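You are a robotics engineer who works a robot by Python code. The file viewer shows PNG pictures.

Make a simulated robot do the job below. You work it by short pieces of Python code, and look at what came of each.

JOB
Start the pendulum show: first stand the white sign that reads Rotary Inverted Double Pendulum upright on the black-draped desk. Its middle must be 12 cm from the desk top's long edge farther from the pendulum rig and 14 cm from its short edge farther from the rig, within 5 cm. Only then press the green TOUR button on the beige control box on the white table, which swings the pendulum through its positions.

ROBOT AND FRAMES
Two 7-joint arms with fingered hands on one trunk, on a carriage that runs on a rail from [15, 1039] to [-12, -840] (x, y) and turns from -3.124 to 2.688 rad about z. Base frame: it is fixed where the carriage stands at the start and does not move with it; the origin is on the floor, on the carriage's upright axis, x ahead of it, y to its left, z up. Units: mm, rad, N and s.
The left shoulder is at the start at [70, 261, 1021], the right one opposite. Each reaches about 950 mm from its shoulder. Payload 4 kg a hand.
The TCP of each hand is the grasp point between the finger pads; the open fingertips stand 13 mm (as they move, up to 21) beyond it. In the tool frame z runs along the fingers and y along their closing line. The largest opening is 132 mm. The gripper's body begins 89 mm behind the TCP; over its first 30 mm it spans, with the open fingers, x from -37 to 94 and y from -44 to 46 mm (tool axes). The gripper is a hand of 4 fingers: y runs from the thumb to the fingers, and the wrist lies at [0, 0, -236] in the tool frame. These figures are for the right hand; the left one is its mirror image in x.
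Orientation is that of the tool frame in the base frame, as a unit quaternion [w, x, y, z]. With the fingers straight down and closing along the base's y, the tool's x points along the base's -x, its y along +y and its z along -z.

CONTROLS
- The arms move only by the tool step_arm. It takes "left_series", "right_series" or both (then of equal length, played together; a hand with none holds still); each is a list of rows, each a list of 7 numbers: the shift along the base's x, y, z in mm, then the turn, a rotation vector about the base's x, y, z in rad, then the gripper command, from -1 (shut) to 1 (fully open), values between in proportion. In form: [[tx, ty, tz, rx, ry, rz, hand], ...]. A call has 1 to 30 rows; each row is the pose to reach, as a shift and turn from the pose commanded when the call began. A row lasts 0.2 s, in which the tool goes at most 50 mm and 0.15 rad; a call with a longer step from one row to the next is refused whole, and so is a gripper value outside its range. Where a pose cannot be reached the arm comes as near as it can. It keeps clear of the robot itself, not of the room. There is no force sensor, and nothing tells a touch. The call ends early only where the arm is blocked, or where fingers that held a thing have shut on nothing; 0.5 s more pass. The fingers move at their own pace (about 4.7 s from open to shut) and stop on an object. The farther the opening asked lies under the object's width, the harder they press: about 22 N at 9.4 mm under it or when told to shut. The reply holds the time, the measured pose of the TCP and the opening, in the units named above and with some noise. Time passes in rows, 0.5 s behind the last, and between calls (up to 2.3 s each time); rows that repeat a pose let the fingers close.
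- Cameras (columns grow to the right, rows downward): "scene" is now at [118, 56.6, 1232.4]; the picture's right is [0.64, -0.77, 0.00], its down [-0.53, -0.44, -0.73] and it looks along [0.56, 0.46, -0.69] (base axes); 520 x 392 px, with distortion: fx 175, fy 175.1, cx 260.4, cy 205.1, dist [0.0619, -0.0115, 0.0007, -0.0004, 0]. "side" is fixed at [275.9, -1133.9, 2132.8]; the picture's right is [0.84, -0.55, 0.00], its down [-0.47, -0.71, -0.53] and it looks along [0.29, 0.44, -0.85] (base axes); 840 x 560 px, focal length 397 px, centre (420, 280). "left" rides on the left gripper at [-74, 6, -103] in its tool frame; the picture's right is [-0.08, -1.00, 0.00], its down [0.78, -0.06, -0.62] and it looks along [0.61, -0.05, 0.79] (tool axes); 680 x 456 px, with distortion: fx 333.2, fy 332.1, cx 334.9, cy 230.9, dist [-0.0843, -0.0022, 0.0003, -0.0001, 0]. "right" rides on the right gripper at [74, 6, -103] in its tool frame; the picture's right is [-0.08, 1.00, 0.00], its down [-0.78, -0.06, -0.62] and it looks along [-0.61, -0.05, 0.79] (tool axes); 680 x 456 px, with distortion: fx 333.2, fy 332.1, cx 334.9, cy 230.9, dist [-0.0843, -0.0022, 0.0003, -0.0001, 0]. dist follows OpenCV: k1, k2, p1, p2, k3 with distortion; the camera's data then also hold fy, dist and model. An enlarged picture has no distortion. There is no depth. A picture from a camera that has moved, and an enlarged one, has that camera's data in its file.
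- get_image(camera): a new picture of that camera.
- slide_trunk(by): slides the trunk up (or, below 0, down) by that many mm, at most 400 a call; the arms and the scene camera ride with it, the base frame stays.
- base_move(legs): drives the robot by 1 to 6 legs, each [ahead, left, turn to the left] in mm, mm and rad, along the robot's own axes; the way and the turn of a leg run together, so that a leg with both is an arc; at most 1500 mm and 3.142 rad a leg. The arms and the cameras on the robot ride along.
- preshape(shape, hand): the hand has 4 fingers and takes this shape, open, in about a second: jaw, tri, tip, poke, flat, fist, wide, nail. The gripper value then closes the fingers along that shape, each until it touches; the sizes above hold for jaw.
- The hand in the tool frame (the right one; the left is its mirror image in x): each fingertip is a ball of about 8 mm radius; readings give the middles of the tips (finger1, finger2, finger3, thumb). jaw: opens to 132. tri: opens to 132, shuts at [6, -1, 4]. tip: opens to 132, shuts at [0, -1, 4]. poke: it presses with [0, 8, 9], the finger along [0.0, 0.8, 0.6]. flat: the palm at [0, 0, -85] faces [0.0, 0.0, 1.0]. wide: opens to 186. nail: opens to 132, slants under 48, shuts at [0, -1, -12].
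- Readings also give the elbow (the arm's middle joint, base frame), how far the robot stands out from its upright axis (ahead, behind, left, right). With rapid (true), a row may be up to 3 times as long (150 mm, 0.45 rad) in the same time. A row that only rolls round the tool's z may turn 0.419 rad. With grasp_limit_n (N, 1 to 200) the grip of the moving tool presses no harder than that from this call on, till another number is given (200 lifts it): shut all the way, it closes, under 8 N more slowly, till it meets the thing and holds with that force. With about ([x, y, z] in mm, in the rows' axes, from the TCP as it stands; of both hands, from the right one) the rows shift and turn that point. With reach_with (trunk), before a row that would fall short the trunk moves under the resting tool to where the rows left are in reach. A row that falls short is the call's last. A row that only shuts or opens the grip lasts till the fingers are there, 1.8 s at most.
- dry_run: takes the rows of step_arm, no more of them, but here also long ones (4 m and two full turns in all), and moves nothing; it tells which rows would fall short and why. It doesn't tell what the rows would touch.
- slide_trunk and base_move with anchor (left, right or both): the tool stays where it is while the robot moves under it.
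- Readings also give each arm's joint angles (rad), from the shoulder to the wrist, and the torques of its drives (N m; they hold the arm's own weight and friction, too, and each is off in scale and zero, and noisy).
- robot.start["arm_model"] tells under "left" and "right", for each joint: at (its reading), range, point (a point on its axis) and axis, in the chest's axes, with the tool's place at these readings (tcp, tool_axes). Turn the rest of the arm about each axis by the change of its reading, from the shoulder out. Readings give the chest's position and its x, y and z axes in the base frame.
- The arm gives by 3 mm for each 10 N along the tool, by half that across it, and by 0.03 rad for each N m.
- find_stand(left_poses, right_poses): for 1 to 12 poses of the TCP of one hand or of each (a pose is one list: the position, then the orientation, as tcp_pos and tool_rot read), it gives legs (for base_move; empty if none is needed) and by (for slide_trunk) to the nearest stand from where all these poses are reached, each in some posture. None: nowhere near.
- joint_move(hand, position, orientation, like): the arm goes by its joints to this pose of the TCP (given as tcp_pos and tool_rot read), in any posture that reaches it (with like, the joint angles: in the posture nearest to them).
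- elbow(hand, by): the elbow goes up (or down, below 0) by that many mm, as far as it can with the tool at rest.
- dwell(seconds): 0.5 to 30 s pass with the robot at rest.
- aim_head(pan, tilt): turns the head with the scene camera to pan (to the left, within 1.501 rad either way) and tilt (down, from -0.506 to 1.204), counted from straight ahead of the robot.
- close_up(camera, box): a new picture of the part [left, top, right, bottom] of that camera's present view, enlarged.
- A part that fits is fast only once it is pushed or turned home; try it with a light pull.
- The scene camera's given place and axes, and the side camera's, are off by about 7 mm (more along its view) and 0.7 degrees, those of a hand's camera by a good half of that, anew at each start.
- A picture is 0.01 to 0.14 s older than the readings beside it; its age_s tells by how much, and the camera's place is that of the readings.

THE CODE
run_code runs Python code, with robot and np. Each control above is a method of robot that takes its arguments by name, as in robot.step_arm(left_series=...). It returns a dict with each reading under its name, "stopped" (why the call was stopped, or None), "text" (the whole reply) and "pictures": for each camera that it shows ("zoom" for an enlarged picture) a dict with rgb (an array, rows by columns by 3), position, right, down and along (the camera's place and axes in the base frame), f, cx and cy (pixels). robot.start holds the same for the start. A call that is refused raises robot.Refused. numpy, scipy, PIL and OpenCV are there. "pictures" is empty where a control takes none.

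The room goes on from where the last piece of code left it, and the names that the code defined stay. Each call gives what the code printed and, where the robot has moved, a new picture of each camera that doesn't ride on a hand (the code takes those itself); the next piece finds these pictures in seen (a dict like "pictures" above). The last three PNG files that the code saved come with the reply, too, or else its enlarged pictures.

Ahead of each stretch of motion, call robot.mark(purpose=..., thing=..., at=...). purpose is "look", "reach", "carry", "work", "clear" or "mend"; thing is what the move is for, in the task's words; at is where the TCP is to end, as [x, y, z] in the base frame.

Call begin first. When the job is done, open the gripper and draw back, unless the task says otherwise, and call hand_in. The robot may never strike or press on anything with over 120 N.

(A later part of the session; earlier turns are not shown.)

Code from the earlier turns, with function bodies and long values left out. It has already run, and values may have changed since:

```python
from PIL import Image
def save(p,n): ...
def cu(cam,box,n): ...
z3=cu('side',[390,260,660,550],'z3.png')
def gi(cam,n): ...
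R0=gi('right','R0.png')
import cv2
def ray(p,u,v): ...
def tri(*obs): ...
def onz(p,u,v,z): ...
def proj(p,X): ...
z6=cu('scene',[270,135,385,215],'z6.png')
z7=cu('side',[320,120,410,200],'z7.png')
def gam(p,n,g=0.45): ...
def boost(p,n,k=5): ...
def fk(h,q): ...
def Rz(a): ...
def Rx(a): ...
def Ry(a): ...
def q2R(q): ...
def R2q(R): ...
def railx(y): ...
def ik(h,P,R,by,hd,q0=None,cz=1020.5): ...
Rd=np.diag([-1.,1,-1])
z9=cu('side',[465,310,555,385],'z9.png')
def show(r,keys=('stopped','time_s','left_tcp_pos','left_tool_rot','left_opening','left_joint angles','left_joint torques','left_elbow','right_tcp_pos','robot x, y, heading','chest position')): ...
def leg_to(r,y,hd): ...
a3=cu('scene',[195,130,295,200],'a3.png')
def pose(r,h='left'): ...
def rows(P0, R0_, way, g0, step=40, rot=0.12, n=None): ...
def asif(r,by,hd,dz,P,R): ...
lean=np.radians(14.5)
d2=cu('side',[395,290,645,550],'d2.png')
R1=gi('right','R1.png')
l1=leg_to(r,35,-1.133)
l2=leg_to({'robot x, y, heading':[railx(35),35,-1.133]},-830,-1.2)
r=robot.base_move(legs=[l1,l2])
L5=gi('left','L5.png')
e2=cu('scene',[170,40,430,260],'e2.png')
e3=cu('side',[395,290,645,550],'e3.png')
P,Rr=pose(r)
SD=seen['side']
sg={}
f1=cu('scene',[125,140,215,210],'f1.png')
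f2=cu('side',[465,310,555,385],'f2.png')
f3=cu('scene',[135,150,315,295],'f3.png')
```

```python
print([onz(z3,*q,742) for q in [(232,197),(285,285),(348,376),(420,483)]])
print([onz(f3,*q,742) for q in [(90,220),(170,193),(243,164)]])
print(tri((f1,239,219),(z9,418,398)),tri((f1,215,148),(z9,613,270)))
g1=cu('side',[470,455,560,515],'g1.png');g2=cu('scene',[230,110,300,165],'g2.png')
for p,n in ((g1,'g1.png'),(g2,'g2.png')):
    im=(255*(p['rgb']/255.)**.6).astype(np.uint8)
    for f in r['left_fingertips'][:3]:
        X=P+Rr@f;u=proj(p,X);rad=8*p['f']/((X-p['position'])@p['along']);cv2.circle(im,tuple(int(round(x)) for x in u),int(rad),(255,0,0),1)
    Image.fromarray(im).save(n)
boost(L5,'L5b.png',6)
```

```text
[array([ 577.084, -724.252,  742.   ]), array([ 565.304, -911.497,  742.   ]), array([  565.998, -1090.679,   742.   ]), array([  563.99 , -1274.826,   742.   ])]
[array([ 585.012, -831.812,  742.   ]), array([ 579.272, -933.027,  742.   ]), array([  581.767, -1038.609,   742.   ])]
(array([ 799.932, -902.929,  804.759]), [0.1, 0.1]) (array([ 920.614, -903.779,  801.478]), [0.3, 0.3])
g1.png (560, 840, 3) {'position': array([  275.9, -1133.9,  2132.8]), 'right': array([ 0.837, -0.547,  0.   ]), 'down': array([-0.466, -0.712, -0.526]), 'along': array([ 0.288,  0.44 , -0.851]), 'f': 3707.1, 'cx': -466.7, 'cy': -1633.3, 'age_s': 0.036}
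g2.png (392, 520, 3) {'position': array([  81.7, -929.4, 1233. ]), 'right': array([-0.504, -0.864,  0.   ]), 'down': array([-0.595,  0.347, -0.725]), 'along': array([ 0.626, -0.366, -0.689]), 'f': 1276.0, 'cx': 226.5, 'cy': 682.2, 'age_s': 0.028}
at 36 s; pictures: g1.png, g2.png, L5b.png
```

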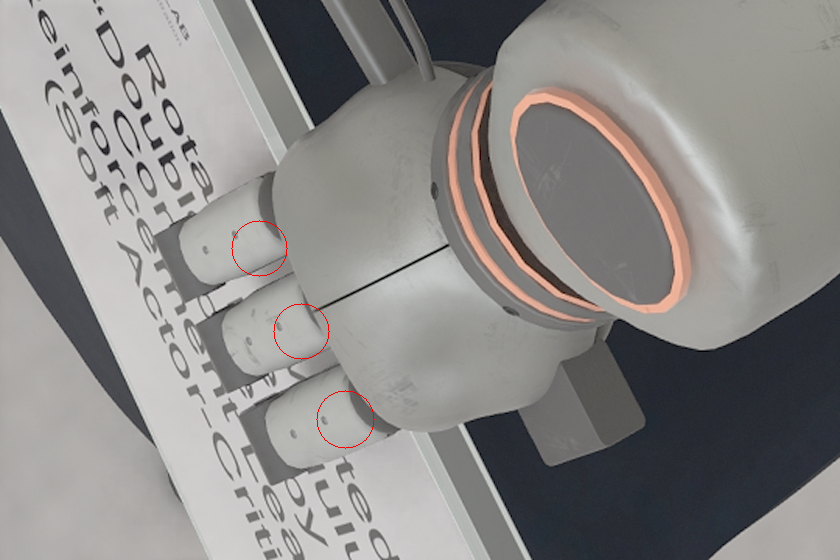

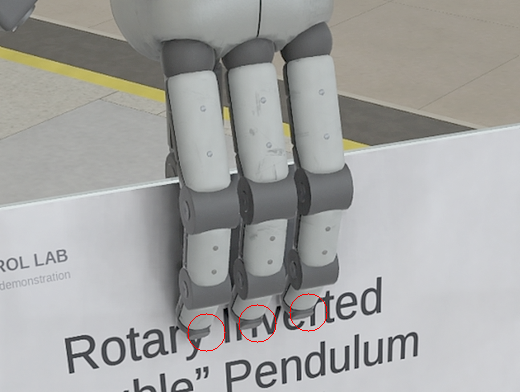

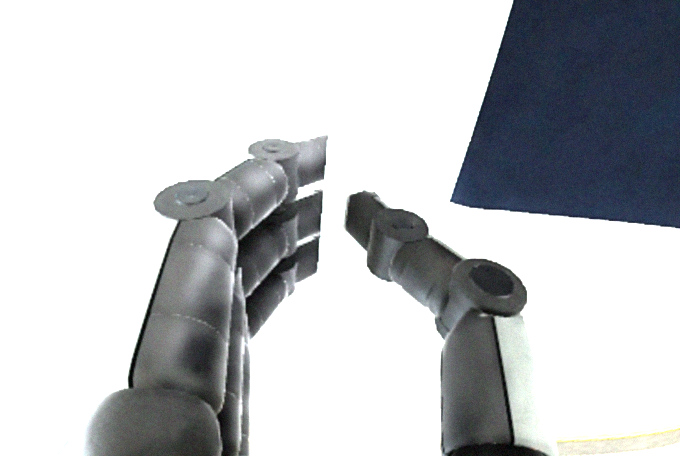

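```python
Rp=Rz(np.radians(89.1))@Rx(lean)@Rd
robot.mark(purpose='carry',thing='white sign',at=[698,-1175,898])
rw=rows(P,Rr,[([640,-1177,955],Rp,-1),([680,-1175,916],Rp,-1)],-1,step=25,rot=.1)
t=robot.dry_run(left_series=rw)['text'];print(t)
assert t.startswith('every')
r=robot.step_arm(left_series=rw);show(r)
L6=gi('left','L6.png');gam(L6,'L6.png',.5)
h1=cu('scene',[170,100,300,220],'h1.png');gam(h1,'h1.png',.5)
h2=cu('side',[470,390,620,530],'h2.png');gam(h2,'h2.png',0.5)
```

```text
every row is in reach
left fingertips at the last pose, as now bent (base frame): [[673.0, -1152.0, 913.0], [672.0, -1175.0, 913.0], [672.0, -1198.0, 913.0], [687.0, -1176.0, 912.0]]
stopped None
time_s 38.6
left_tcp_pos [680.8, -1176.0, 918.3]
left_tool_rot [-0.087, -0.697, 0.706, 0.091]
left_opening 0.0
left_joint angles [2.145, 1.084, -2.211, 1.028, -1.066, 1.723, 1.093]
left_joint torques [12.17, -7.52, 11.21, -2.67, 0.95, 0.22, 0.09]
left_elbow [611.2, -869.9, 1112.5]
right_tcp_pos [282.9, -1439.6, 1003.8]
robot x, y, heading [-14.4, -840.3, -1.228]
chest position [-11.2, -837.1, 1021.8]
L6.png (456, 680, 3) {'position': array([  701.2, -1101.9,  1017.2]), 'right': array([ 0.966,  0.064, -0.249]), 'down': array([ 0.202, -0.789,  0.58 ]), 'along': array([-0.16 , -0.611, -0.775]), 'f': 333.2, 'cx': 334.9, 'cy': 230.9, 'fy': 332.1, 'dist': array([-0.084, -0.002,  0.   , -0.   ,  0.   ]), 'model': 'radial', 'age_s': 0.035}
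h1.png (392, 520, 3) {'position': array([  81.7, -929.4, 1233. ]), 'right': array([-0.504, -0.864,  0.   ]), 'down': array([-0.595,  0.347, -0.725]), 'along': array([ 0.626, -0.366, -0.689]), 'f': 581.5, 'cx': 342.2, 'cy': 342.1, 'age_s': 0.044}
h2.png (560, 840, 3) {'position': array([  275.9, -1133.9,  2132.8]), 'right': array([ 0.837, -0.547,  0.   ]), 'down': array([-0.466, -0.712, -0.526]), 'along': array([ 0.288,  0.44 , -0.851]), 'f': 1588.7, 'cx': -80.0, 'cy': -440.0, 'age_s': 0.019}
at 39 s; pictures: scene, side, L6.png, h1.png, h2.png
```

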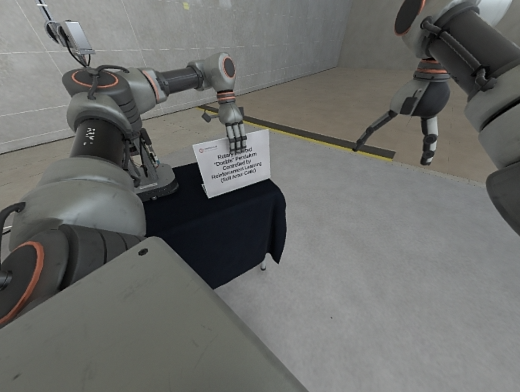

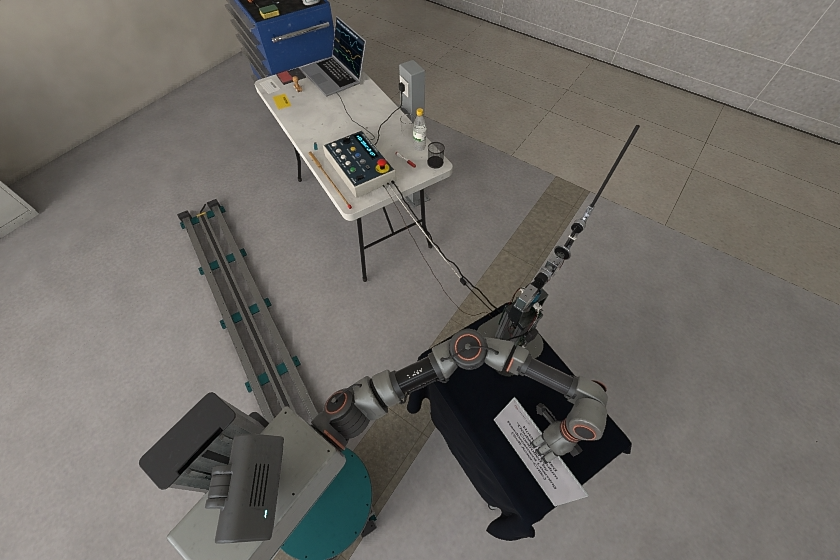

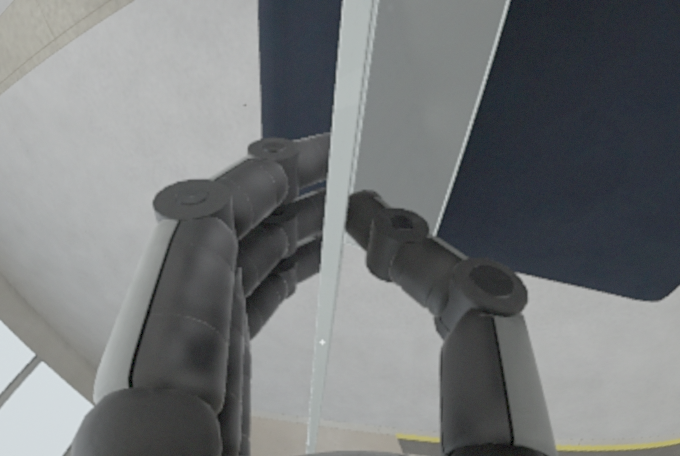

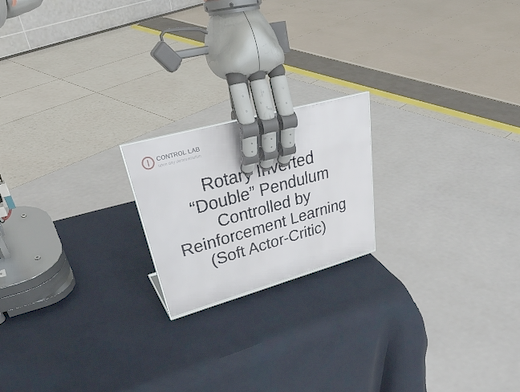

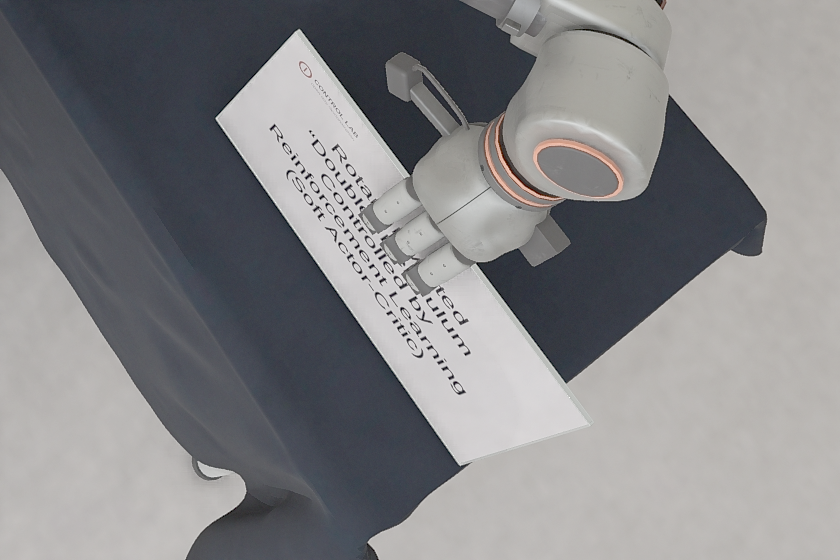

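```python
P,Rr=pose(r)
for k,a,b in [('T+',(120,145),(298,29)),('B+',(171,320),(215,119)),('T-',(369,92),(592,425)),('B-',(375,251),(459,465))]:
    X,e=tri((h1,*a),(h2,*b));print(k,X,e,Rr.T@(X-P))
for z in (730,740,750):
    print(z,onz(L6,535,276,z),onz(L6,640,299,z),onz(L5,675,228,z),'|',onz(h2,575,377,z),onz(h2,720,257,z),onz(h2,440,485,z), onz(h1,378,259,z))
```

```text
T+ [  678.486 -1019.076   973.88 ] [0.1, 0.1] [-157.101   17.991  -52.108]
B+ [  644.618 -1017.602   765.965] [0.2, 0.2] [-157.289   -1.125  157.683]
T- [  673.561 -1314.688   972.404] [2.3, 2.3] [138.554  18.869 -51.582]
B- [  641.462 -1311.833   765.72 ] [2.1, 2.1] [136.956  -1.636 156.586]
730 [  860.237 -1332.772   730.   ] [  977.34  -1334.205   730.   ] [  816.689 -1334.965   730.   ] | [  768.192 -1323.614   730.   ] [  930.998 -1325.614   730.   ] [  628.35  -1320.052   730.   ] [  666.133 -1332.103   730.   ]
740 [  854.7   -1324.733   740.   ] [  967.725 -1326.116   740.   ] [  808.639 -1328.756   740.   ] | [  764.683 -1322.261   740.   ] [  926.328 -1324.247   740.   ] [  625.838 -1318.725   740.   ] [  654.514 -1324.097   740.   ]
750 [  849.162 -1316.694   750.   ] [  958.11  -1318.028   750.   ] [  800.589 -1322.548   750.   ] | [  761.174 -1320.909   750.   ] [  921.658 -1322.88    750.   ] [  623.326 -1317.398   750.   ] [  642.895 -1316.091   750.   ]
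at 39 s; pictures: none, as the robot has not moved
```

```python
robot.mark(purpose='carry',thing='white sign',at=[698,-1179,893])
rw=[[1,-2,-7],[2,-3,-14],[3,-3,-18],[4,-3,-21],[8,-3,-23],[13,-3,-24],[17,-3,-24.5]]
r=robot.step_arm(left_series=[x+[0,0,0,-1] for x in rw]);show(r);print(r['left_fingertips'])
L7=gi('left','L7.png');gam(L7,'L7.png',.5)
h3=cu('scene',[170,100,300,220],'h3.png');gam(h3,'h3.png',.5)
h4=cu('side',[470,390,620,530],'h4.png');gam(h4,'h4.png',0.5)
```

```text
stopped None
time_s 41.1
left_tcp_pos [695.8, -1178.9, 899.8]
left_tool_rot [-0.091, -0.697, 0.706, 0.089]
left_opening 0.0
left_joint angles [2.061, 1.082, -2.15, 0.96, -1.087, 1.716, 1.038]
left_joint torques [6.63, -5.5, 4.6, 0.81, -0.14, 0.31, 0.06]
left_elbow [615.1, -877.7, 1099.0]
right_tcp_pos [282.1, -1437.4, 1004.3]
robot x, y, heading [-14.4, -840.3, -1.228]
chest position [-13.5, -837.1, 1020.7]
[[-22.6, 7.4, 5.1], [0.0, 6.8, 5.4], [23.5, 6.8, 4.8], [-0.7, -8.5, 3.3]]
L7.png (456, 680, 3) {'position': array([  717.2, -1104.3,  1000. ]), 'right': array([ 0.966,  0.065, -0.252]), 'down': array([ 0.205, -0.784,  0.586]), 'along': array([-0.16 , -0.618, -0.77 ]), 'f': 333.2, 'cx': 334.9, 'cy': 230.9, 'fy': 332.1, 'dist': array([-0.084, -0.002,  0.   , -0.   ,  0.   ]), 'model': 'radial', 'age_s': 0.024}
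h3.png (392, 520, 3) {'position': array([  80. , -928.5, 1232.9]), 'right': array([-0.504, -0.864, -0.   ]), 'down': array([-0.594,  0.347, -0.726]), 'along': array([ 0.627, -0.366, -0.688]), 'f': 581.5, 'cx': 342.2, 'cy': 342.1, 'age_s': 0.033}
h4.png (560, 840, 3) {'position': array([  275.9, -1133.9,  2132.8]), 'right': array([ 0.837, -0.547,  0.   ]), 'down': array([-0.466, -0.712, -0.526]), 'along': array([ 0.288,  0.44 , -0.851]), 'f': 1588.7, 'cx': -80.0, 'cy': -440.0, 'age_s': 0.041}
at 42 s; pictures: scene, side, L7.png, h3.png, h4.png
```

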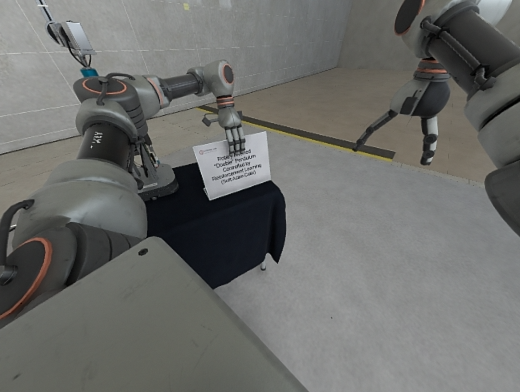

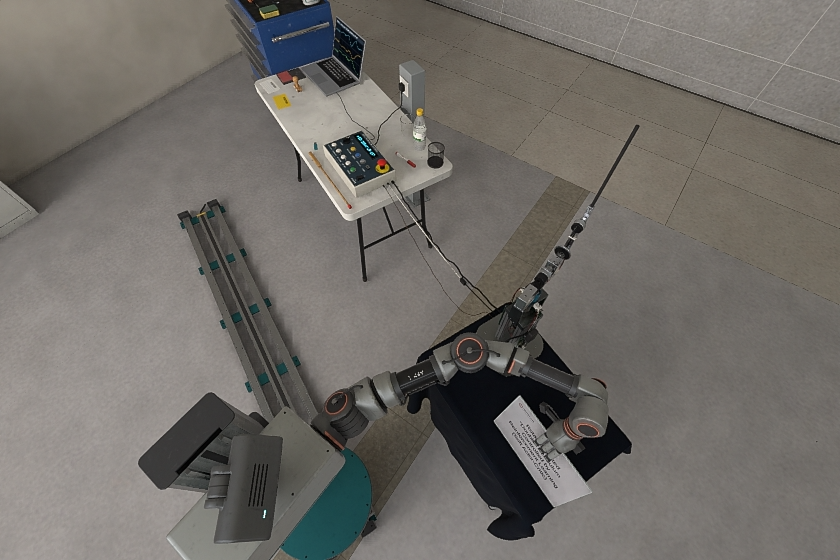

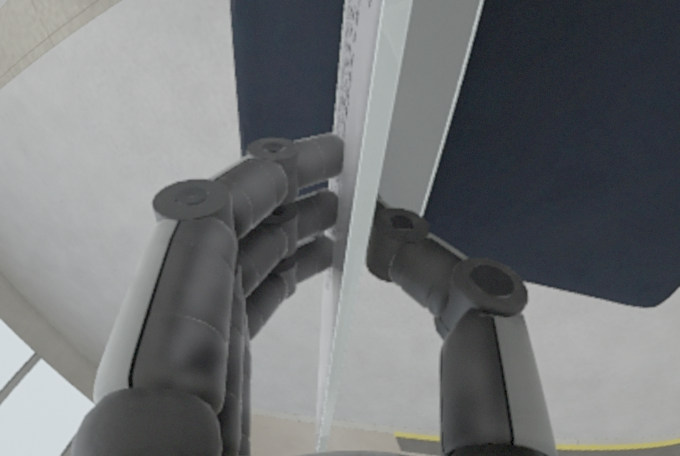

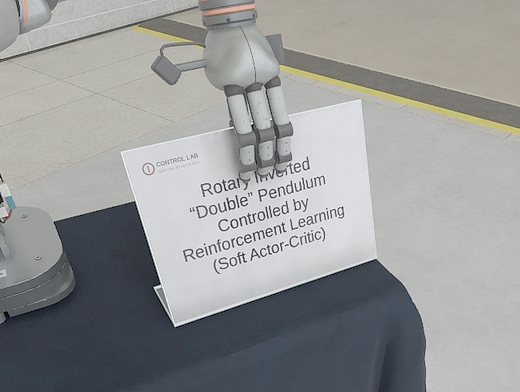

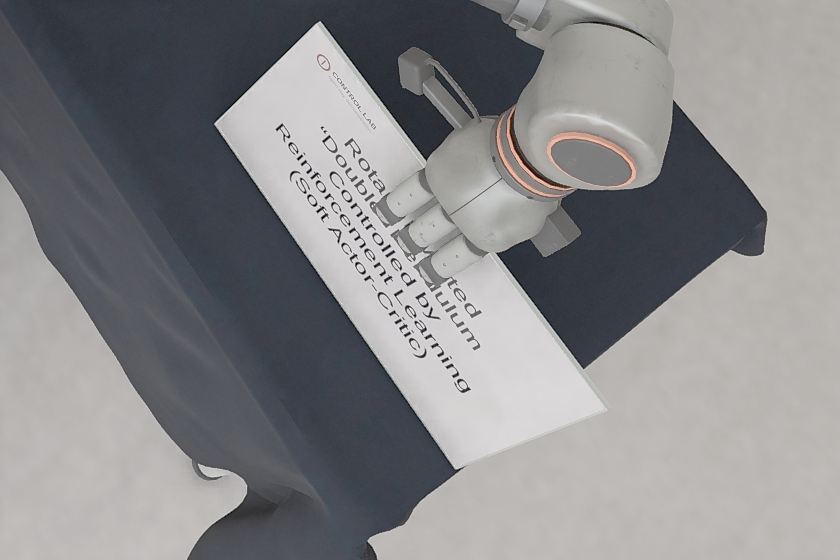

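```python
P,Rr=pose(r);Pc=P+[1,0,-5]
robot.mark(purpose='clear',thing='white sign',at=[590,-1150,1000])
rw=[[0,0,3,0,0,0,-0.6]]+rows(Pc,Rr,[(P-75*Rr[:,2],Rr,-0.2),([705,-1176,1003],Rr,-0.2),([590,-1150,1003],Rr,-0.2)],-0.4,step=32)
t=robot.dry_run(left_series=rw)['text'];print(t);print(np.array(rw)[:,:3]+Pc)
assert t.startswith('every')
r=robot.step_arm(left_series=rw);show(r)
h5=cu('scene',[170,100,300,220],'h5.png');gam(h5,'h5.png',.5)
```

```text
every row is in reach
left fingertips at the last pose, as now bent (base frame): [[583.0, -1126.0, 997.0], [583.0, -1149.0, 997.0], [582.0, -1172.0, 997.0], [598.0, -1150.0, 995.0]]
[[  696.8   -1178.9     897.8  ]
 [  704.131 -1178.898   908.994]
 [  712.316 -1178.877   937.091]
 [  714.664 -1178.83    964.865]
 [  709.764 -1177.343   996.78 ]
 [  696.238 -1173.725  1003.   ]
 [  675.36  -1168.782  1003.   ]
 [  646.76  -1162.368  1003.   ]
 [  610.721 -1154.488  1003.   ]
 [  590.    -1150.     1003.   ]]
stopped None
time_s 44.1
left_tcp_pos [589.3, -1150.2, 1000.9]
left_tool_rot [-0.087, -0.697, 0.707, 0.088]
left_opening 52.4
left_joint angles [2.32, 1.148, -2.096, 1.339, -1.077, 1.848, 1.412]
left_joint torques [9.22, -8.99, 11.33, -2.28, 0.83, 0.21, 0.03]
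left_elbow [614.9, -833.1, 1131.7]
right_tcp_pos [282.4, -1438.7, 1003.1]
robot x, y, heading [-14.4, -840.3, -1.228]
chest position [-11.8, -837.2, 1021.8]
h5.png (392, 520, 3) {'position': array([  81.6, -929.2, 1233.1]), 'right': array([-0.504, -0.864,  0.   ]), 'down': array([-0.595,  0.347, -0.725]), 'along': array([ 0.626, -0.366, -0.689]), 'f': 581.5, 'cx': 342.2, 'cy': 342.1, 'age_s': 0.038}
at 44 s; pictures: scene, side, h5.png
```

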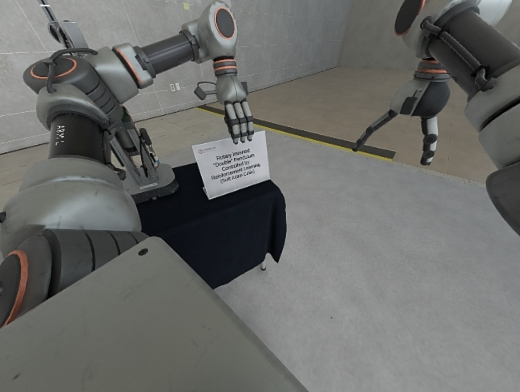

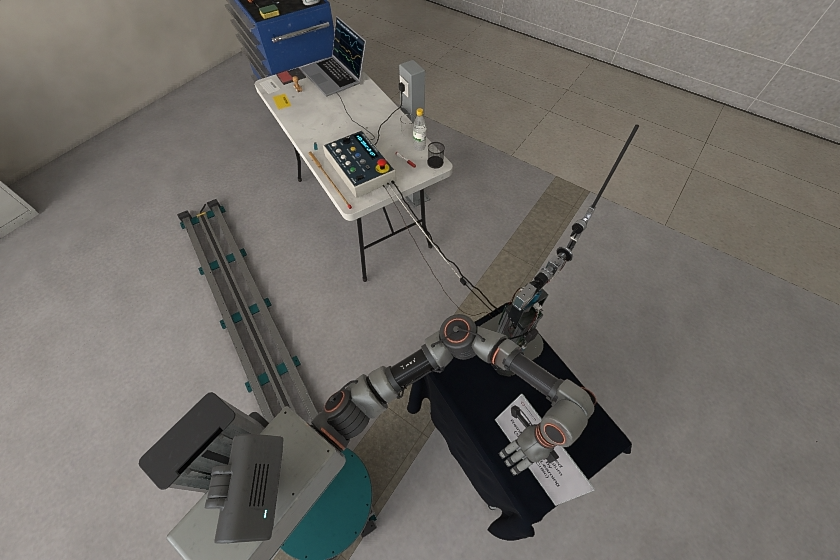

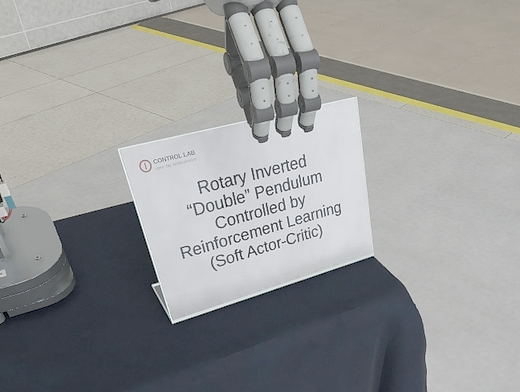

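```python
h6=cu('side',[470,390,620,530],'h6.png');gam(h6,'h6.png',0.5)
for k,a,b in [('B+',(172,323),(215,124)),('B-',(373,256),(457,469))]:
    print(k,tri((h5,*a),(h4,*b)))
print('near edge',[onz(z3,*q,750) for q in [(285,285),(348,376),(420,483)]],'short',onz(h2,575,377,750),onz(h2,440,485,750))
NL=tri((z6,66,128),(a3,84,249));FLs=tri((z6,165,63),(a3,49,141),(z7,393,79));FRs=tri((z6,461,155),(z7,616,346));NR=tri((z6,388,252),(a3,447,178),(z7,351,459))
print(NL,FLs,FRs,NR)
Q=np.array([NL[0],FLs[0],FRs[0],NR[0]]);nrm=np.linalg.svd(Q-Q.mean(0))[2][2];nrm*=np.sign(nrm[2]);print(nrm)
print('stop',tri((z6,424,124),(a3,345,72),(z7,539,294)),'power',tri((z6,371,209),(a3,396,156),(z7,387,401)),'upup',tri((z6,246,168),(a3,279,181),(z7,302,300)))
```

```text
h6.png (560, 840, 3) {'position': array([  275.9, -1133.9,  2132.8]), 'right': array([ 0.837, -0.547,  0.   ]), 'down': array([-0.466, -0.712, -0.526]), 'along': array([ 0.288,  0.44 , -0.851]), 'f': 1588.7, 'cx': -80.0, 'cy': -440.0, 'age_s': 0.038}
B+ (array([  643.837, -1018.947,   761.2  ]), [1.6, 1.6])
B- (array([  642.3  , -1312.17 ,   756.491]), [4.5, 4.5])
near edge [array([ 563.639, -912.776,  750.   ]), array([  564.329, -1090.927,   750.   ]), array([  562.333, -1274.016,   750.   ])] short [  761.174 -1320.909   750.   ] [  623.326 -1317.398   750.   ]
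(array([756.286, 442.824, 820.078]), [1.4, 1.4]) (array([952.23 , 441.948, 820.011]), [3.0, 1.0, 3.9]) (array([945.681, 121.471, 823.917]), [0.1, 0.1]) (array([748.685, 125.534, 823.564]), [2.4, 1.8, 1.2])
[-0.001  0.012  1.   ]
stop (array([911.281, 158.525, 857.616]), [0.8, 0.7, 0.3]) power (array([792.076, 155.63 , 828.427]), [1.8, 1.4, 1.0]) upup (array([788.355, 268.237, 828.424]), [2.2, 0.6, 1.8])
at 45 s; pictures: h6.png
```

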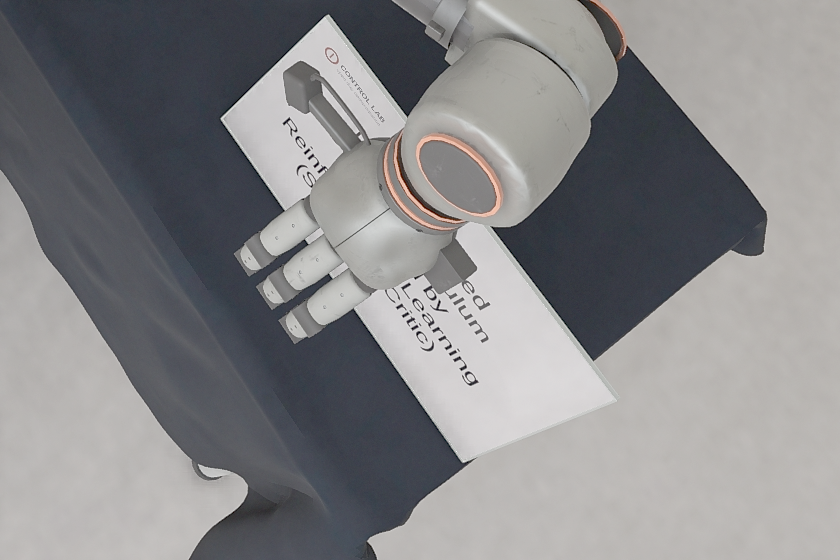

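```python
G=np.array([787,215,827.])
robot.mark(purpose='reach',thing='green TOUR button',at=[787,215,840])
r=robot.preshape(shape='poke',hand='left');show(r);print(r['left_fingertips'],r['left_shape'])
P,Rr=pose(r)
for by,h in [(400,-1.228),(450,-1.1),(400,-1.0)]:
    Rb=Rz(np.pi/2)@Rd
    w=[(*asif(r,by,h,0,p,Rb),-1) for p in ([795,215,890],[795,215,830],[780,215,950])]
    print(by,h,robot.dry_run(left_series=rows(P,Rr,w,-1,step=50,rot=.15))['text'].split('\n')[0],ik('left',[795,215,830],Rb,by,h,q0=r['left_joint angles']))
L8=gi('left','L8.png');gam(L8,'L8.png',.6)
k1=cu('scene',[185,60,285,160],'k1.png')
```

```text
stopped None
time_s 47.1
left_tcp_pos [589.5, -1150.3, 1000.8]
left_tool_rot [-0.089, -0.696, 0.707, 0.089]
left_opening 0.0
left_joint angles [2.318, 1.148, -2.096, 1.335, -1.075, 1.85, 1.408]
left_joint torques [9.11, -8.99, 10.89, -2.02, 0.77, 0.07, 0.02]
left_elbow [614.9, -833.1, 1131.7]
right_tcp_pos [282.4, -1438.7, 1003.1]
robot x, y, heading [-14.4, -840.3, -1.228]
chest position [-11.8, -837.2, 1021.8]
[[-22.9, 7.9, -29.0], [-0.8, 13.1, -27.8], [23.2, 9.3, -32.0], [-0.1, 2.3, 3.2]] poke
400 -1.228 every row is in reach (array([ 2.27 ,  1.53 , -2.173,  1.289, -1.573,  1.671,  0.978]), 0.0, array([ 639.164,  506.321, 1033.242]))
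450 -1.1 every row is in reach (array([ 2.055,  1.144, -2.217,  1.096, -1.306,  1.486,  0.977]), 0.0, array([ 638.977,  507.662, 1086.195]))
400 -1.0 every row is in reach (array([ 2.032,  1.096, -2.199,  1.12 , -1.293,  1.473,  0.946]), 0.0, array([ 630.115,  502.514, 1089.835]))
L8.png (456, 680, 3) {'position': array([  610.1, -1075. ,  1100.8]), 'right': array([ 0.967,  0.064, -0.248]), 'down': array([ 0.202, -0.787,  0.583]), 'along': array([-0.158, -0.614, -0.774]), 'f': 333.2, 'cx': 334.9, 'cy': 230.9, 'fy': 332.1, 'dist': array([-0.084, -0.002,  0.   , -0.   ,  0.   ]), 'model': 'radial', 'age_s': 0.05}
k1.png (392, 520, 3) {'position': array([  81.3, -929.2, 1233.1]), 'right': array([-0.504, -0.864,  0.   ]), 'down': array([-0.595,  0.347, -0.725]), 'along': array([ 0.626, -0.366, -0.689]), 'f': 716.0, 'cx': 361.8, 'cy': 573.5, 'age_s': 0.025}
at 48 s; pictures: scene, side, L8.png, k1.png
```

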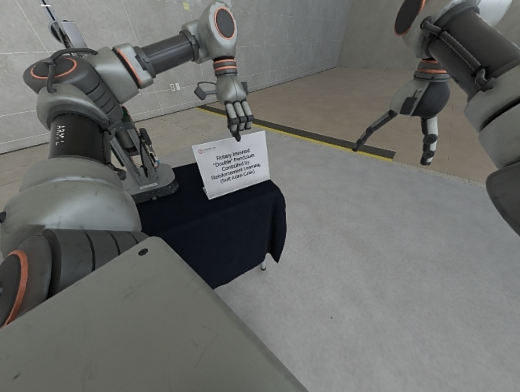

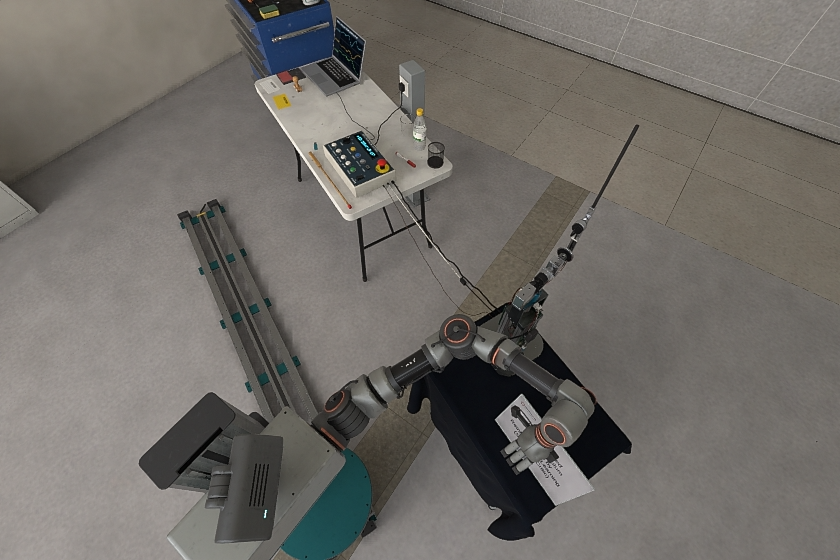

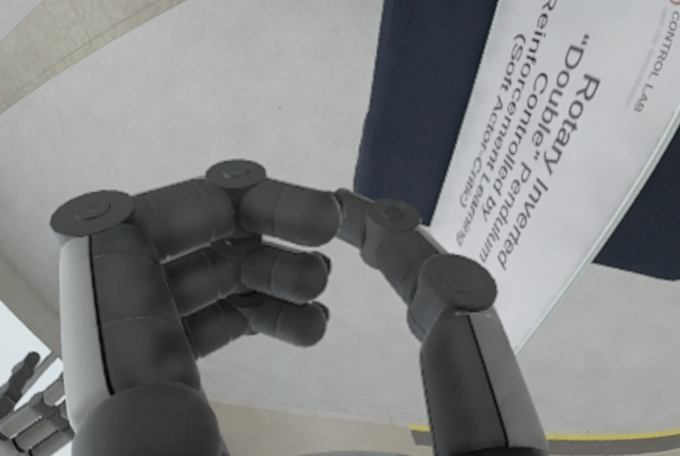

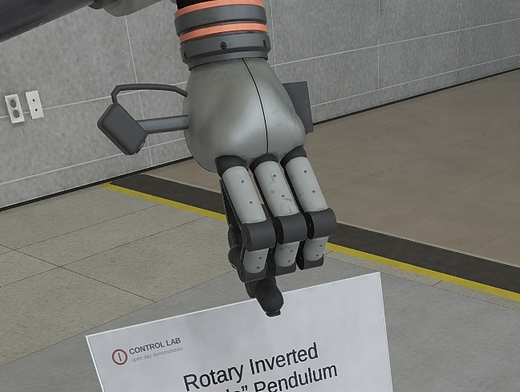

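```python
Rb=Rz(np.pi/2)@Rx(np.radians(-10))@Rd
tip=np.array([0,2.3,3.2])
def tcp_for(X): return np.array(X)+[0,0,8]-Rb@tip
h=r['robot x, y, heading'][2]
w=[(*asif(r,510,h,0,p,Rb),-1) for p in (tcp_for(G+[0,0,40]),tcp_for(G-[0,0,10]),[720,215,960])]
t=robot.dry_run(left_series=rows(P,Rr,w,-1,step=50,rot=.15))['text'];print(t,ik('left',tcp_for(G),Rb,510,h,q0=r['left_joint angles']))
assert t.startswith('every')
robot.mark(purpose='reach',thing='green TOUR button',at=[float(x) for x in tcp_for(G)])
r=robot.base_move(legs=[leg_to(r,510,h)]);show(r)
m1=cu('scene',[170,120,280,210],'m1.png')
m2=cu('side',[470,390,620,530],'m2.png');gam(m2,'m2.png',0.5)
L9=gi('left','L9.png')
```

```text
every row is in reach
left fingertips at the last pose, as now bent (base frame): [[683.0, -1112.0, 990.0], [682.0, -1135.0, 989.0], [683.0, -1158.0, 990.0], [701.0, -1134.0, 957.0]] (array([ 2.187,  1.254, -2.254,  1.249, -1.531,  1.473,  1.166]), 0.0, array([ 645.089,  530.508, 1084.706]))
stopped None
time_s 54.7
left_tcp_pos [609.8, 186.1, 999.9]
left_tool_rot [-0.089, -0.696, 0.707, 0.088]
left_opening 0.0
left_joint angles [2.318, 1.148, -2.096, 1.335, -1.075, 1.848, 1.408]
left_joint torques [9.28, -8.97, 11.01, -1.57, 0.79, 0.06, 0.0]
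left_elbow [632.9, 499.5, 1130.7]
right_tcp_pos [302.0, -103.4, 1004.9]
robot x, y, heading [5.8, 496.5, -1.223]
chest position [7.2, 498.6, 1021.9]
m1.png (392, 520, 3) {'position': array([ 100.4,  406.5, 1233.1]), 'right': array([-0.504, -0.864, -0.   ]), 'down': array([-0.595,  0.347, -0.725]), 'along': array([ 0.626, -0.365, -0.689]), 'f': 771.8, 'cx': 412.9, 'cy': 370.1, 'age_s': 0.018}
m2.png (560, 840, 3) {'position': array([  275.9, -1133.9,  2132.8]), 'right': array([ 0.837, -0.547,  0.   ]), 'down': array([-0.466, -0.712, -0.526]), 'along': array([ 0.288,  0.44 , -0.851]), 'f': 1588.7, 'cx': -80.0, 'cy': -440.0, 'age_s': 0.047}
L9.png (456, 680, 3) {'position': array([ 630.1,  260. , 1100.7]), 'right': array([ 0.966,  0.064, -0.25 ]), 'down': array([ 0.202, -0.787,  0.582]), 'along': array([-0.16 , -0.613, -0.774]), 'f': 333.2, 'cx': 334.9, 'cy': 230.9, 'fy': 332.1, 'dist': array([-0.084, -0.002,  0.   , -0.   ,  0.   ]), 'model': 'radial', 'age_s': 0.047}
at 56 s; pictures: scene, side, m1.png, m2.png, L9.png
```

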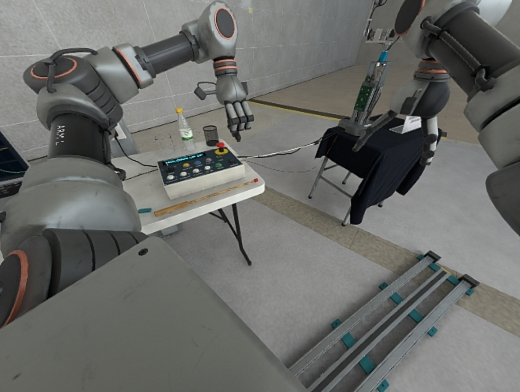

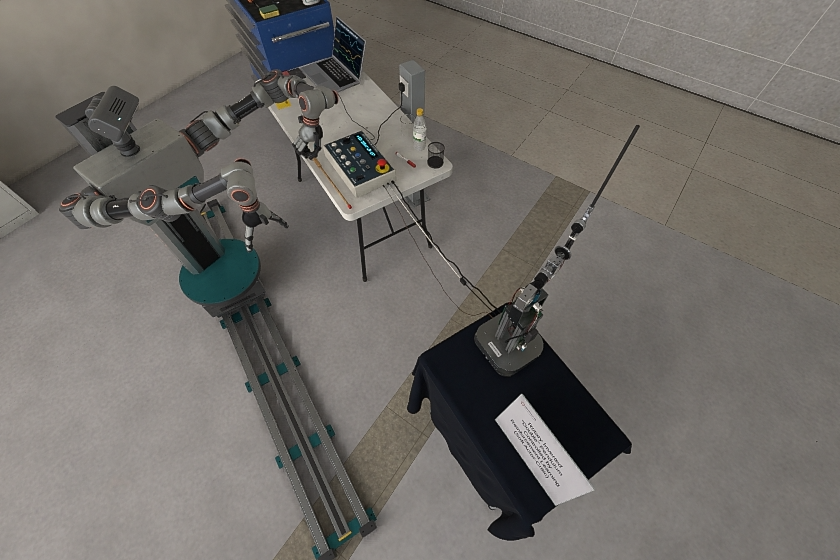

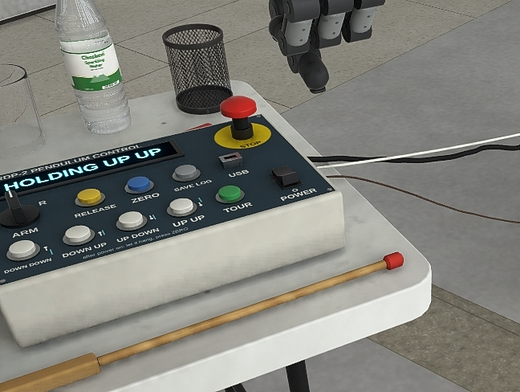

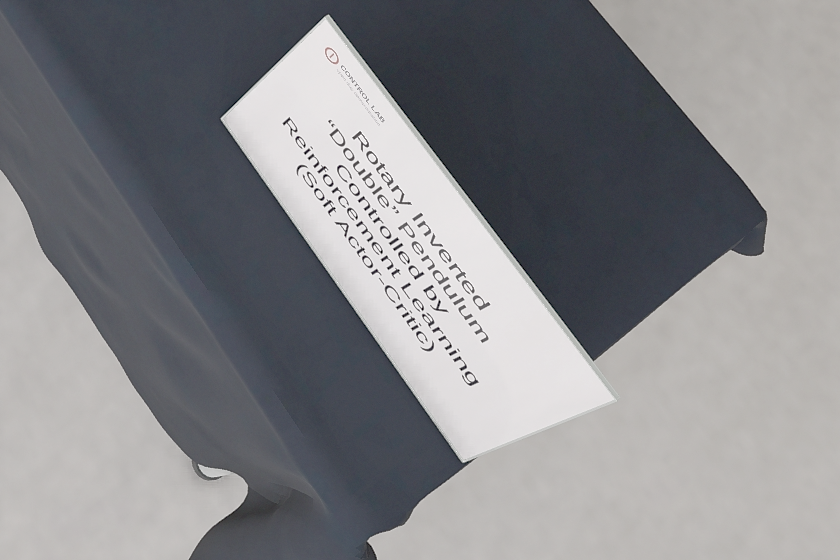

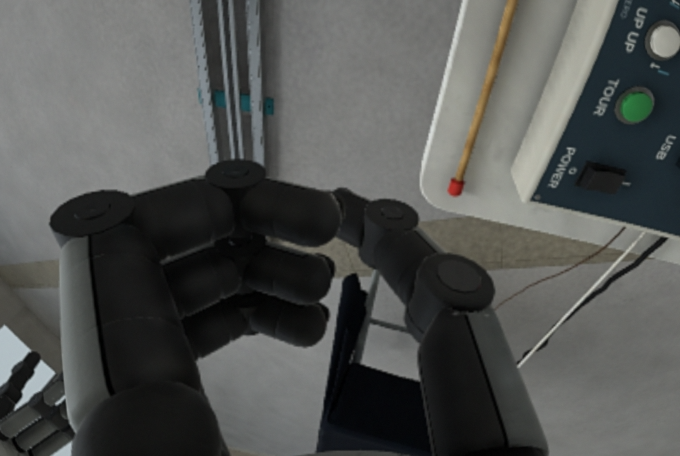

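```python
print(tri((m1,230,192),(L9,638,106)),onz(L9,638,106,827),onz(R0,475,204,827),onz(m1,230,192,827))
G=np.array([788,211,827.])
P,Rr=pose(r)
robot.mark(purpose='reach',thing='green TOUR button',at=[float(x) for x in tcp_for(G)])
rw=rows(P,Rr,[(tcp_for(G+[-35,-3,80]),Rb,-1),(tcp_for(G+[0,0,28]),Rb,-1)],-1,step=35)
t=robot.dry_run(left_series=rw)['text'];print(t)
assert t.startswith('every')
r=robot.step_arm(left_series=rw);show(r);print(r['left_fingertips'])
L10=gi('left','L10.png')
m3=cu('scene',[185,130,255,185],'m3.png')
m4=cu('side',[320,130,410,200],'m4.png')
```

```text
(array([790.312, 215.746, 825.634]), [2.7, 2.7]) [788.875 213.399 827.   ] [786.121 207.352 827.   ] [788.589 218.97  827.   ]
every row is in reach
left fingertips at the last pose, as now bent (base frame): [[773.0, 234.0, 898.0], [773.0, 211.0, 898.0], [773.0, 188.0, 898.0], [790.0, 211.0, 864.0]]
stopped None
time_s 58.5
left_tcp_pos [789.0, 210.1, 866.5]
left_tool_rot [0.058, -0.704, 0.705, -0.06]
left_opening 0.0
left_joint angles [2.171, 1.267, -2.147, 1.243, -1.564, 1.559, 1.148]
left_joint torques [8.94, -8.08, 11.43, -0.89, 0.44, -0.15, 0.07]
left_elbow [642.1, 525.1, 1082.3]
right_tcp_pos [302.2, -103.3, 1004.9]
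robot x, y, heading [5.8, 496.6, -1.223]
chest position [7.4, 498.7, 1022.0]
[[-23.4, 10.8, -33.1], [0.0, 10.1, -33.0], [23.0, 10.4, -33.0], [0.1, 0.2, 2.8]]
L10.png (456, 680, 3) {'position': array([764.5, 285.1, 966.4]), 'right': array([0.983, 0.077, 0.169]), 'down': array([-0.045, -0.784,  0.619]), 'along': array([ 0.18 , -0.616, -0.767]), 'f': 333.2, 'cx': 334.9, 'cy': 230.9, 'fy': 332.1, 'dist': array([-0.084, -0.002,  0.   , -0.   ,  0.   ]), 'model': 'radial', 'age_s': 0.043}
m3.png (392, 520, 3) {'position': array([ 100.5,  406.7, 1233.2]), 'right': array([-0.504, -0.864,  0.   ]), 'down': array([-0.595,  0.347, -0.725]), 'along': array([ 0.626, -0.365, -0.689]), 'f': 1259.2, 'cx': 547.0, 'cy': 534.7, 'age_s': 0.018}
m4.png (560, 840, 3) {'position': array([  275.9, -1133.9,  2132.8]), 'right': array([ 0.837, -0.547,  0.   ]), 'down': array([-0.466, -0.712, -0.526]), 'along': array([ 0.288,  0.44 , -0.851]), 'f': 3177.5, 'cx': 860.0, 'cy': 1200.0, 'age_s': 0.027}
at 59 s; pictures: scene, side, L10.png, m3.png, m4.png
```

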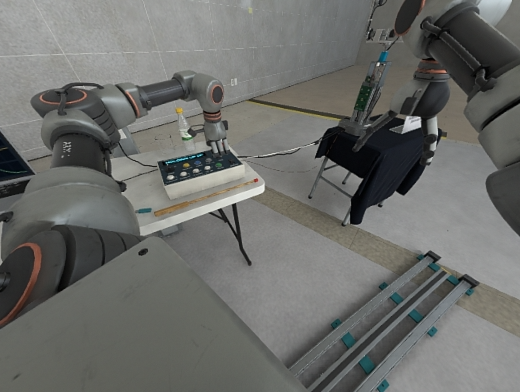

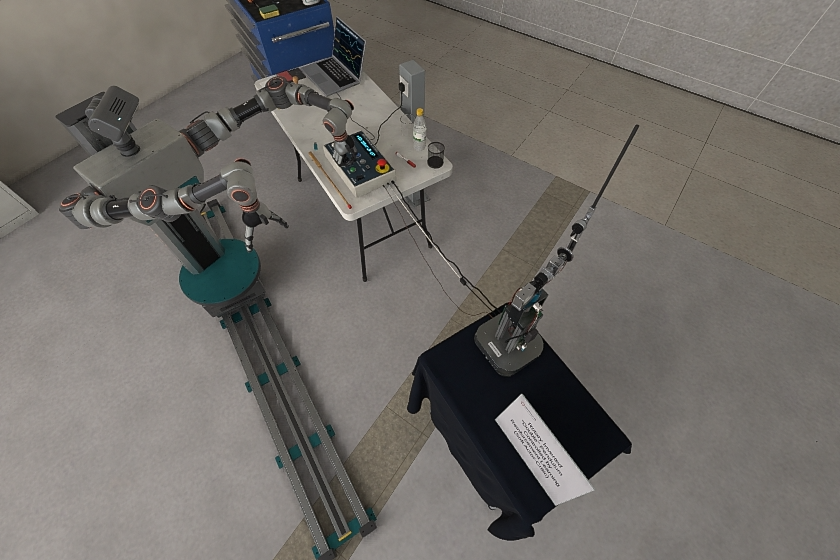

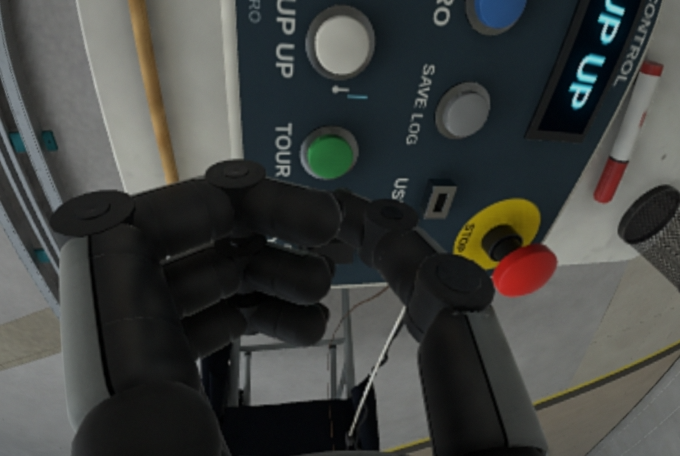

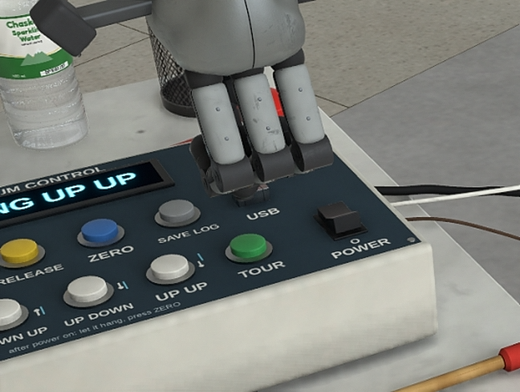

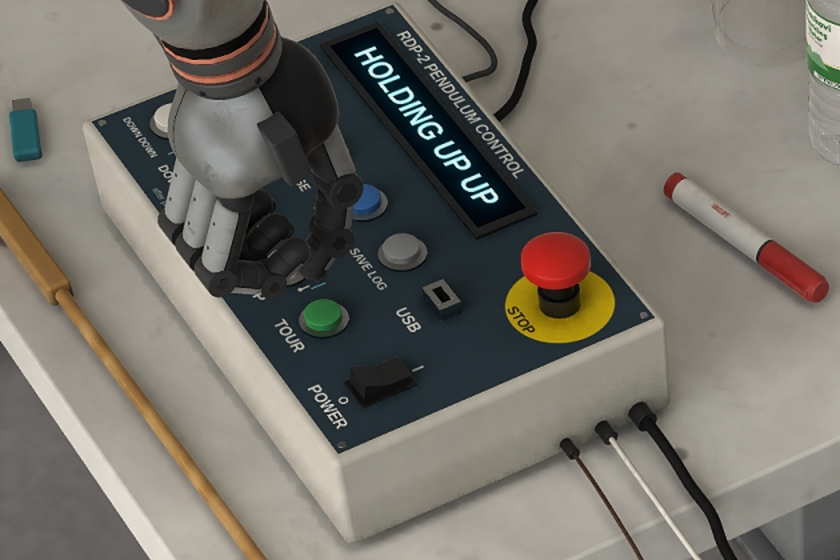

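```python
P,Rr=pose(r);T=P+Rr@np.array(r['left_fingertips'][3]);print('thumb',T,proj(L10,T),proj(m3,T),proj(m4,T))
print(tri((L10,329,158),(L9,638,106)),tri((L10,329,158),(m4,322,314)),tri((L10,329,158),(m3,247,244)),tri((L10,329,158),(m4,322,314),(m3,247,244),(L9,638,106)))
print('thumb seen',tri((L10,347,208),(m4,313,266)))
print('upup',tri((L10,341,47),(L9,665,42)),tri((L10,341,47),(z7,302,300)))
```

```text
thumb [789.268 209.992 863.706] [337.996 215.99 ] [252.807 185.822] [325.904 276.785]
(array([792.858, 212.506, 819.385]), [0.5, 0.5]) (array([788.254, 219.004, 830.598]), [2.1, 2.1]) (array([790.977, 218.208, 826.646]), [1.5, 1.5]) (array([787.972, 217.898, 829.33 ]), [2.6, 2.3, 2.9, 4.1])
thumb seen (array([788.362, 217.621, 868.311]), [2.8, 2.8])
upup (array([795.495, 261.211, 814.527]), [1.1, 1.1]) (array([789.108, 265.504, 833.57 ]), [2.1, 2.1])
at 59 s; pictures: none, as the robot has not moved
```

```python
robot.mark(purpose='work',thing='green TOUR button',at=[791,212,828])
rw=[[1,1,-7],[2,2,-17],[2,2,-25],[2,2,-31],[2,2,-35],[2,2,-38]]
r=robot.step_arm(left_series=[x+[0,0,0,-1] for x in rw]);show(r);print(r['left_fingertips'])
L11=gi('left','L11.png')
m5=cu('scene',[185,130,255,185],'m5.png')
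m6=cu('side',[320,130,410,200],'m6.png')
```

```text
stopped None
time_s 60.0
left_tcp_pos [791.7, 212.4, 834.2]
left_tool_rot [-0.061, 0.705, -0.704, 0.063]
left_opening 0.0
left_joint angles [2.11, 1.283, -2.15, 1.257, -1.574, 1.491, 1.159]
left_joint torques [5.44, -6.86, 6.83, 1.04, 0.89, 0.4, 0.05]
left_elbow [646.5, 528.0, 1076.1]
right_tcp_pos [301.7, -101.6, 1004.3]
robot x, y, heading [5.8, 496.6, -1.223]
chest position [5.8, 498.8, 1022.6]
[[-23.4, 10.8, -33.1], [0.0, 10.1, -33.0], [23.0, 10.4, -33.0], [0.1, 0.2, 2.8]]
L11.png (456, 680, 3) {'position': array([765.5, 286.1, 934.4]), 'right': array([0.981, 0.079, 0.177]), 'down': array([-0.048, -0.786,  0.617]), 'along': array([ 0.188, -0.613, -0.767]), 'f': 333.2, 'cx': 334.9, 'cy': 230.9, 'fy': 332.1, 'dist': array([-0.084, -0.002,  0.   , -0.   ,  0.   ]), 'model': 'radial', 'age_s': 0.038}
m5.png (392, 520, 3) {'position': array([  99. ,  407.5, 1233.5]), 'right': array([-0.504, -0.864,  0.   ]), 'down': array([-0.594,  0.346, -0.726]), 'along': array([ 0.627, -0.366, -0.687]), 'f': 1259.2, 'cx': 547.0, 'cy': 534.7, 'age_s': 0.02}
m6.png (560, 840, 3) {'position': array([  275.9, -1133.9,  2132.8]), 'right': array([ 0.837, -0.547,  0.   ]), 'down': array([-0.466, -0.712, -0.526]), 'along': array([ 0.288,  0.44 , -0.851]), 'f': 3177.5, 'cx': 860.0, 'cy': 1200.0, 'age_s': 0.019}
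at 61 s; pictures: scene, side, L11.png, m5.png, m6.png
```

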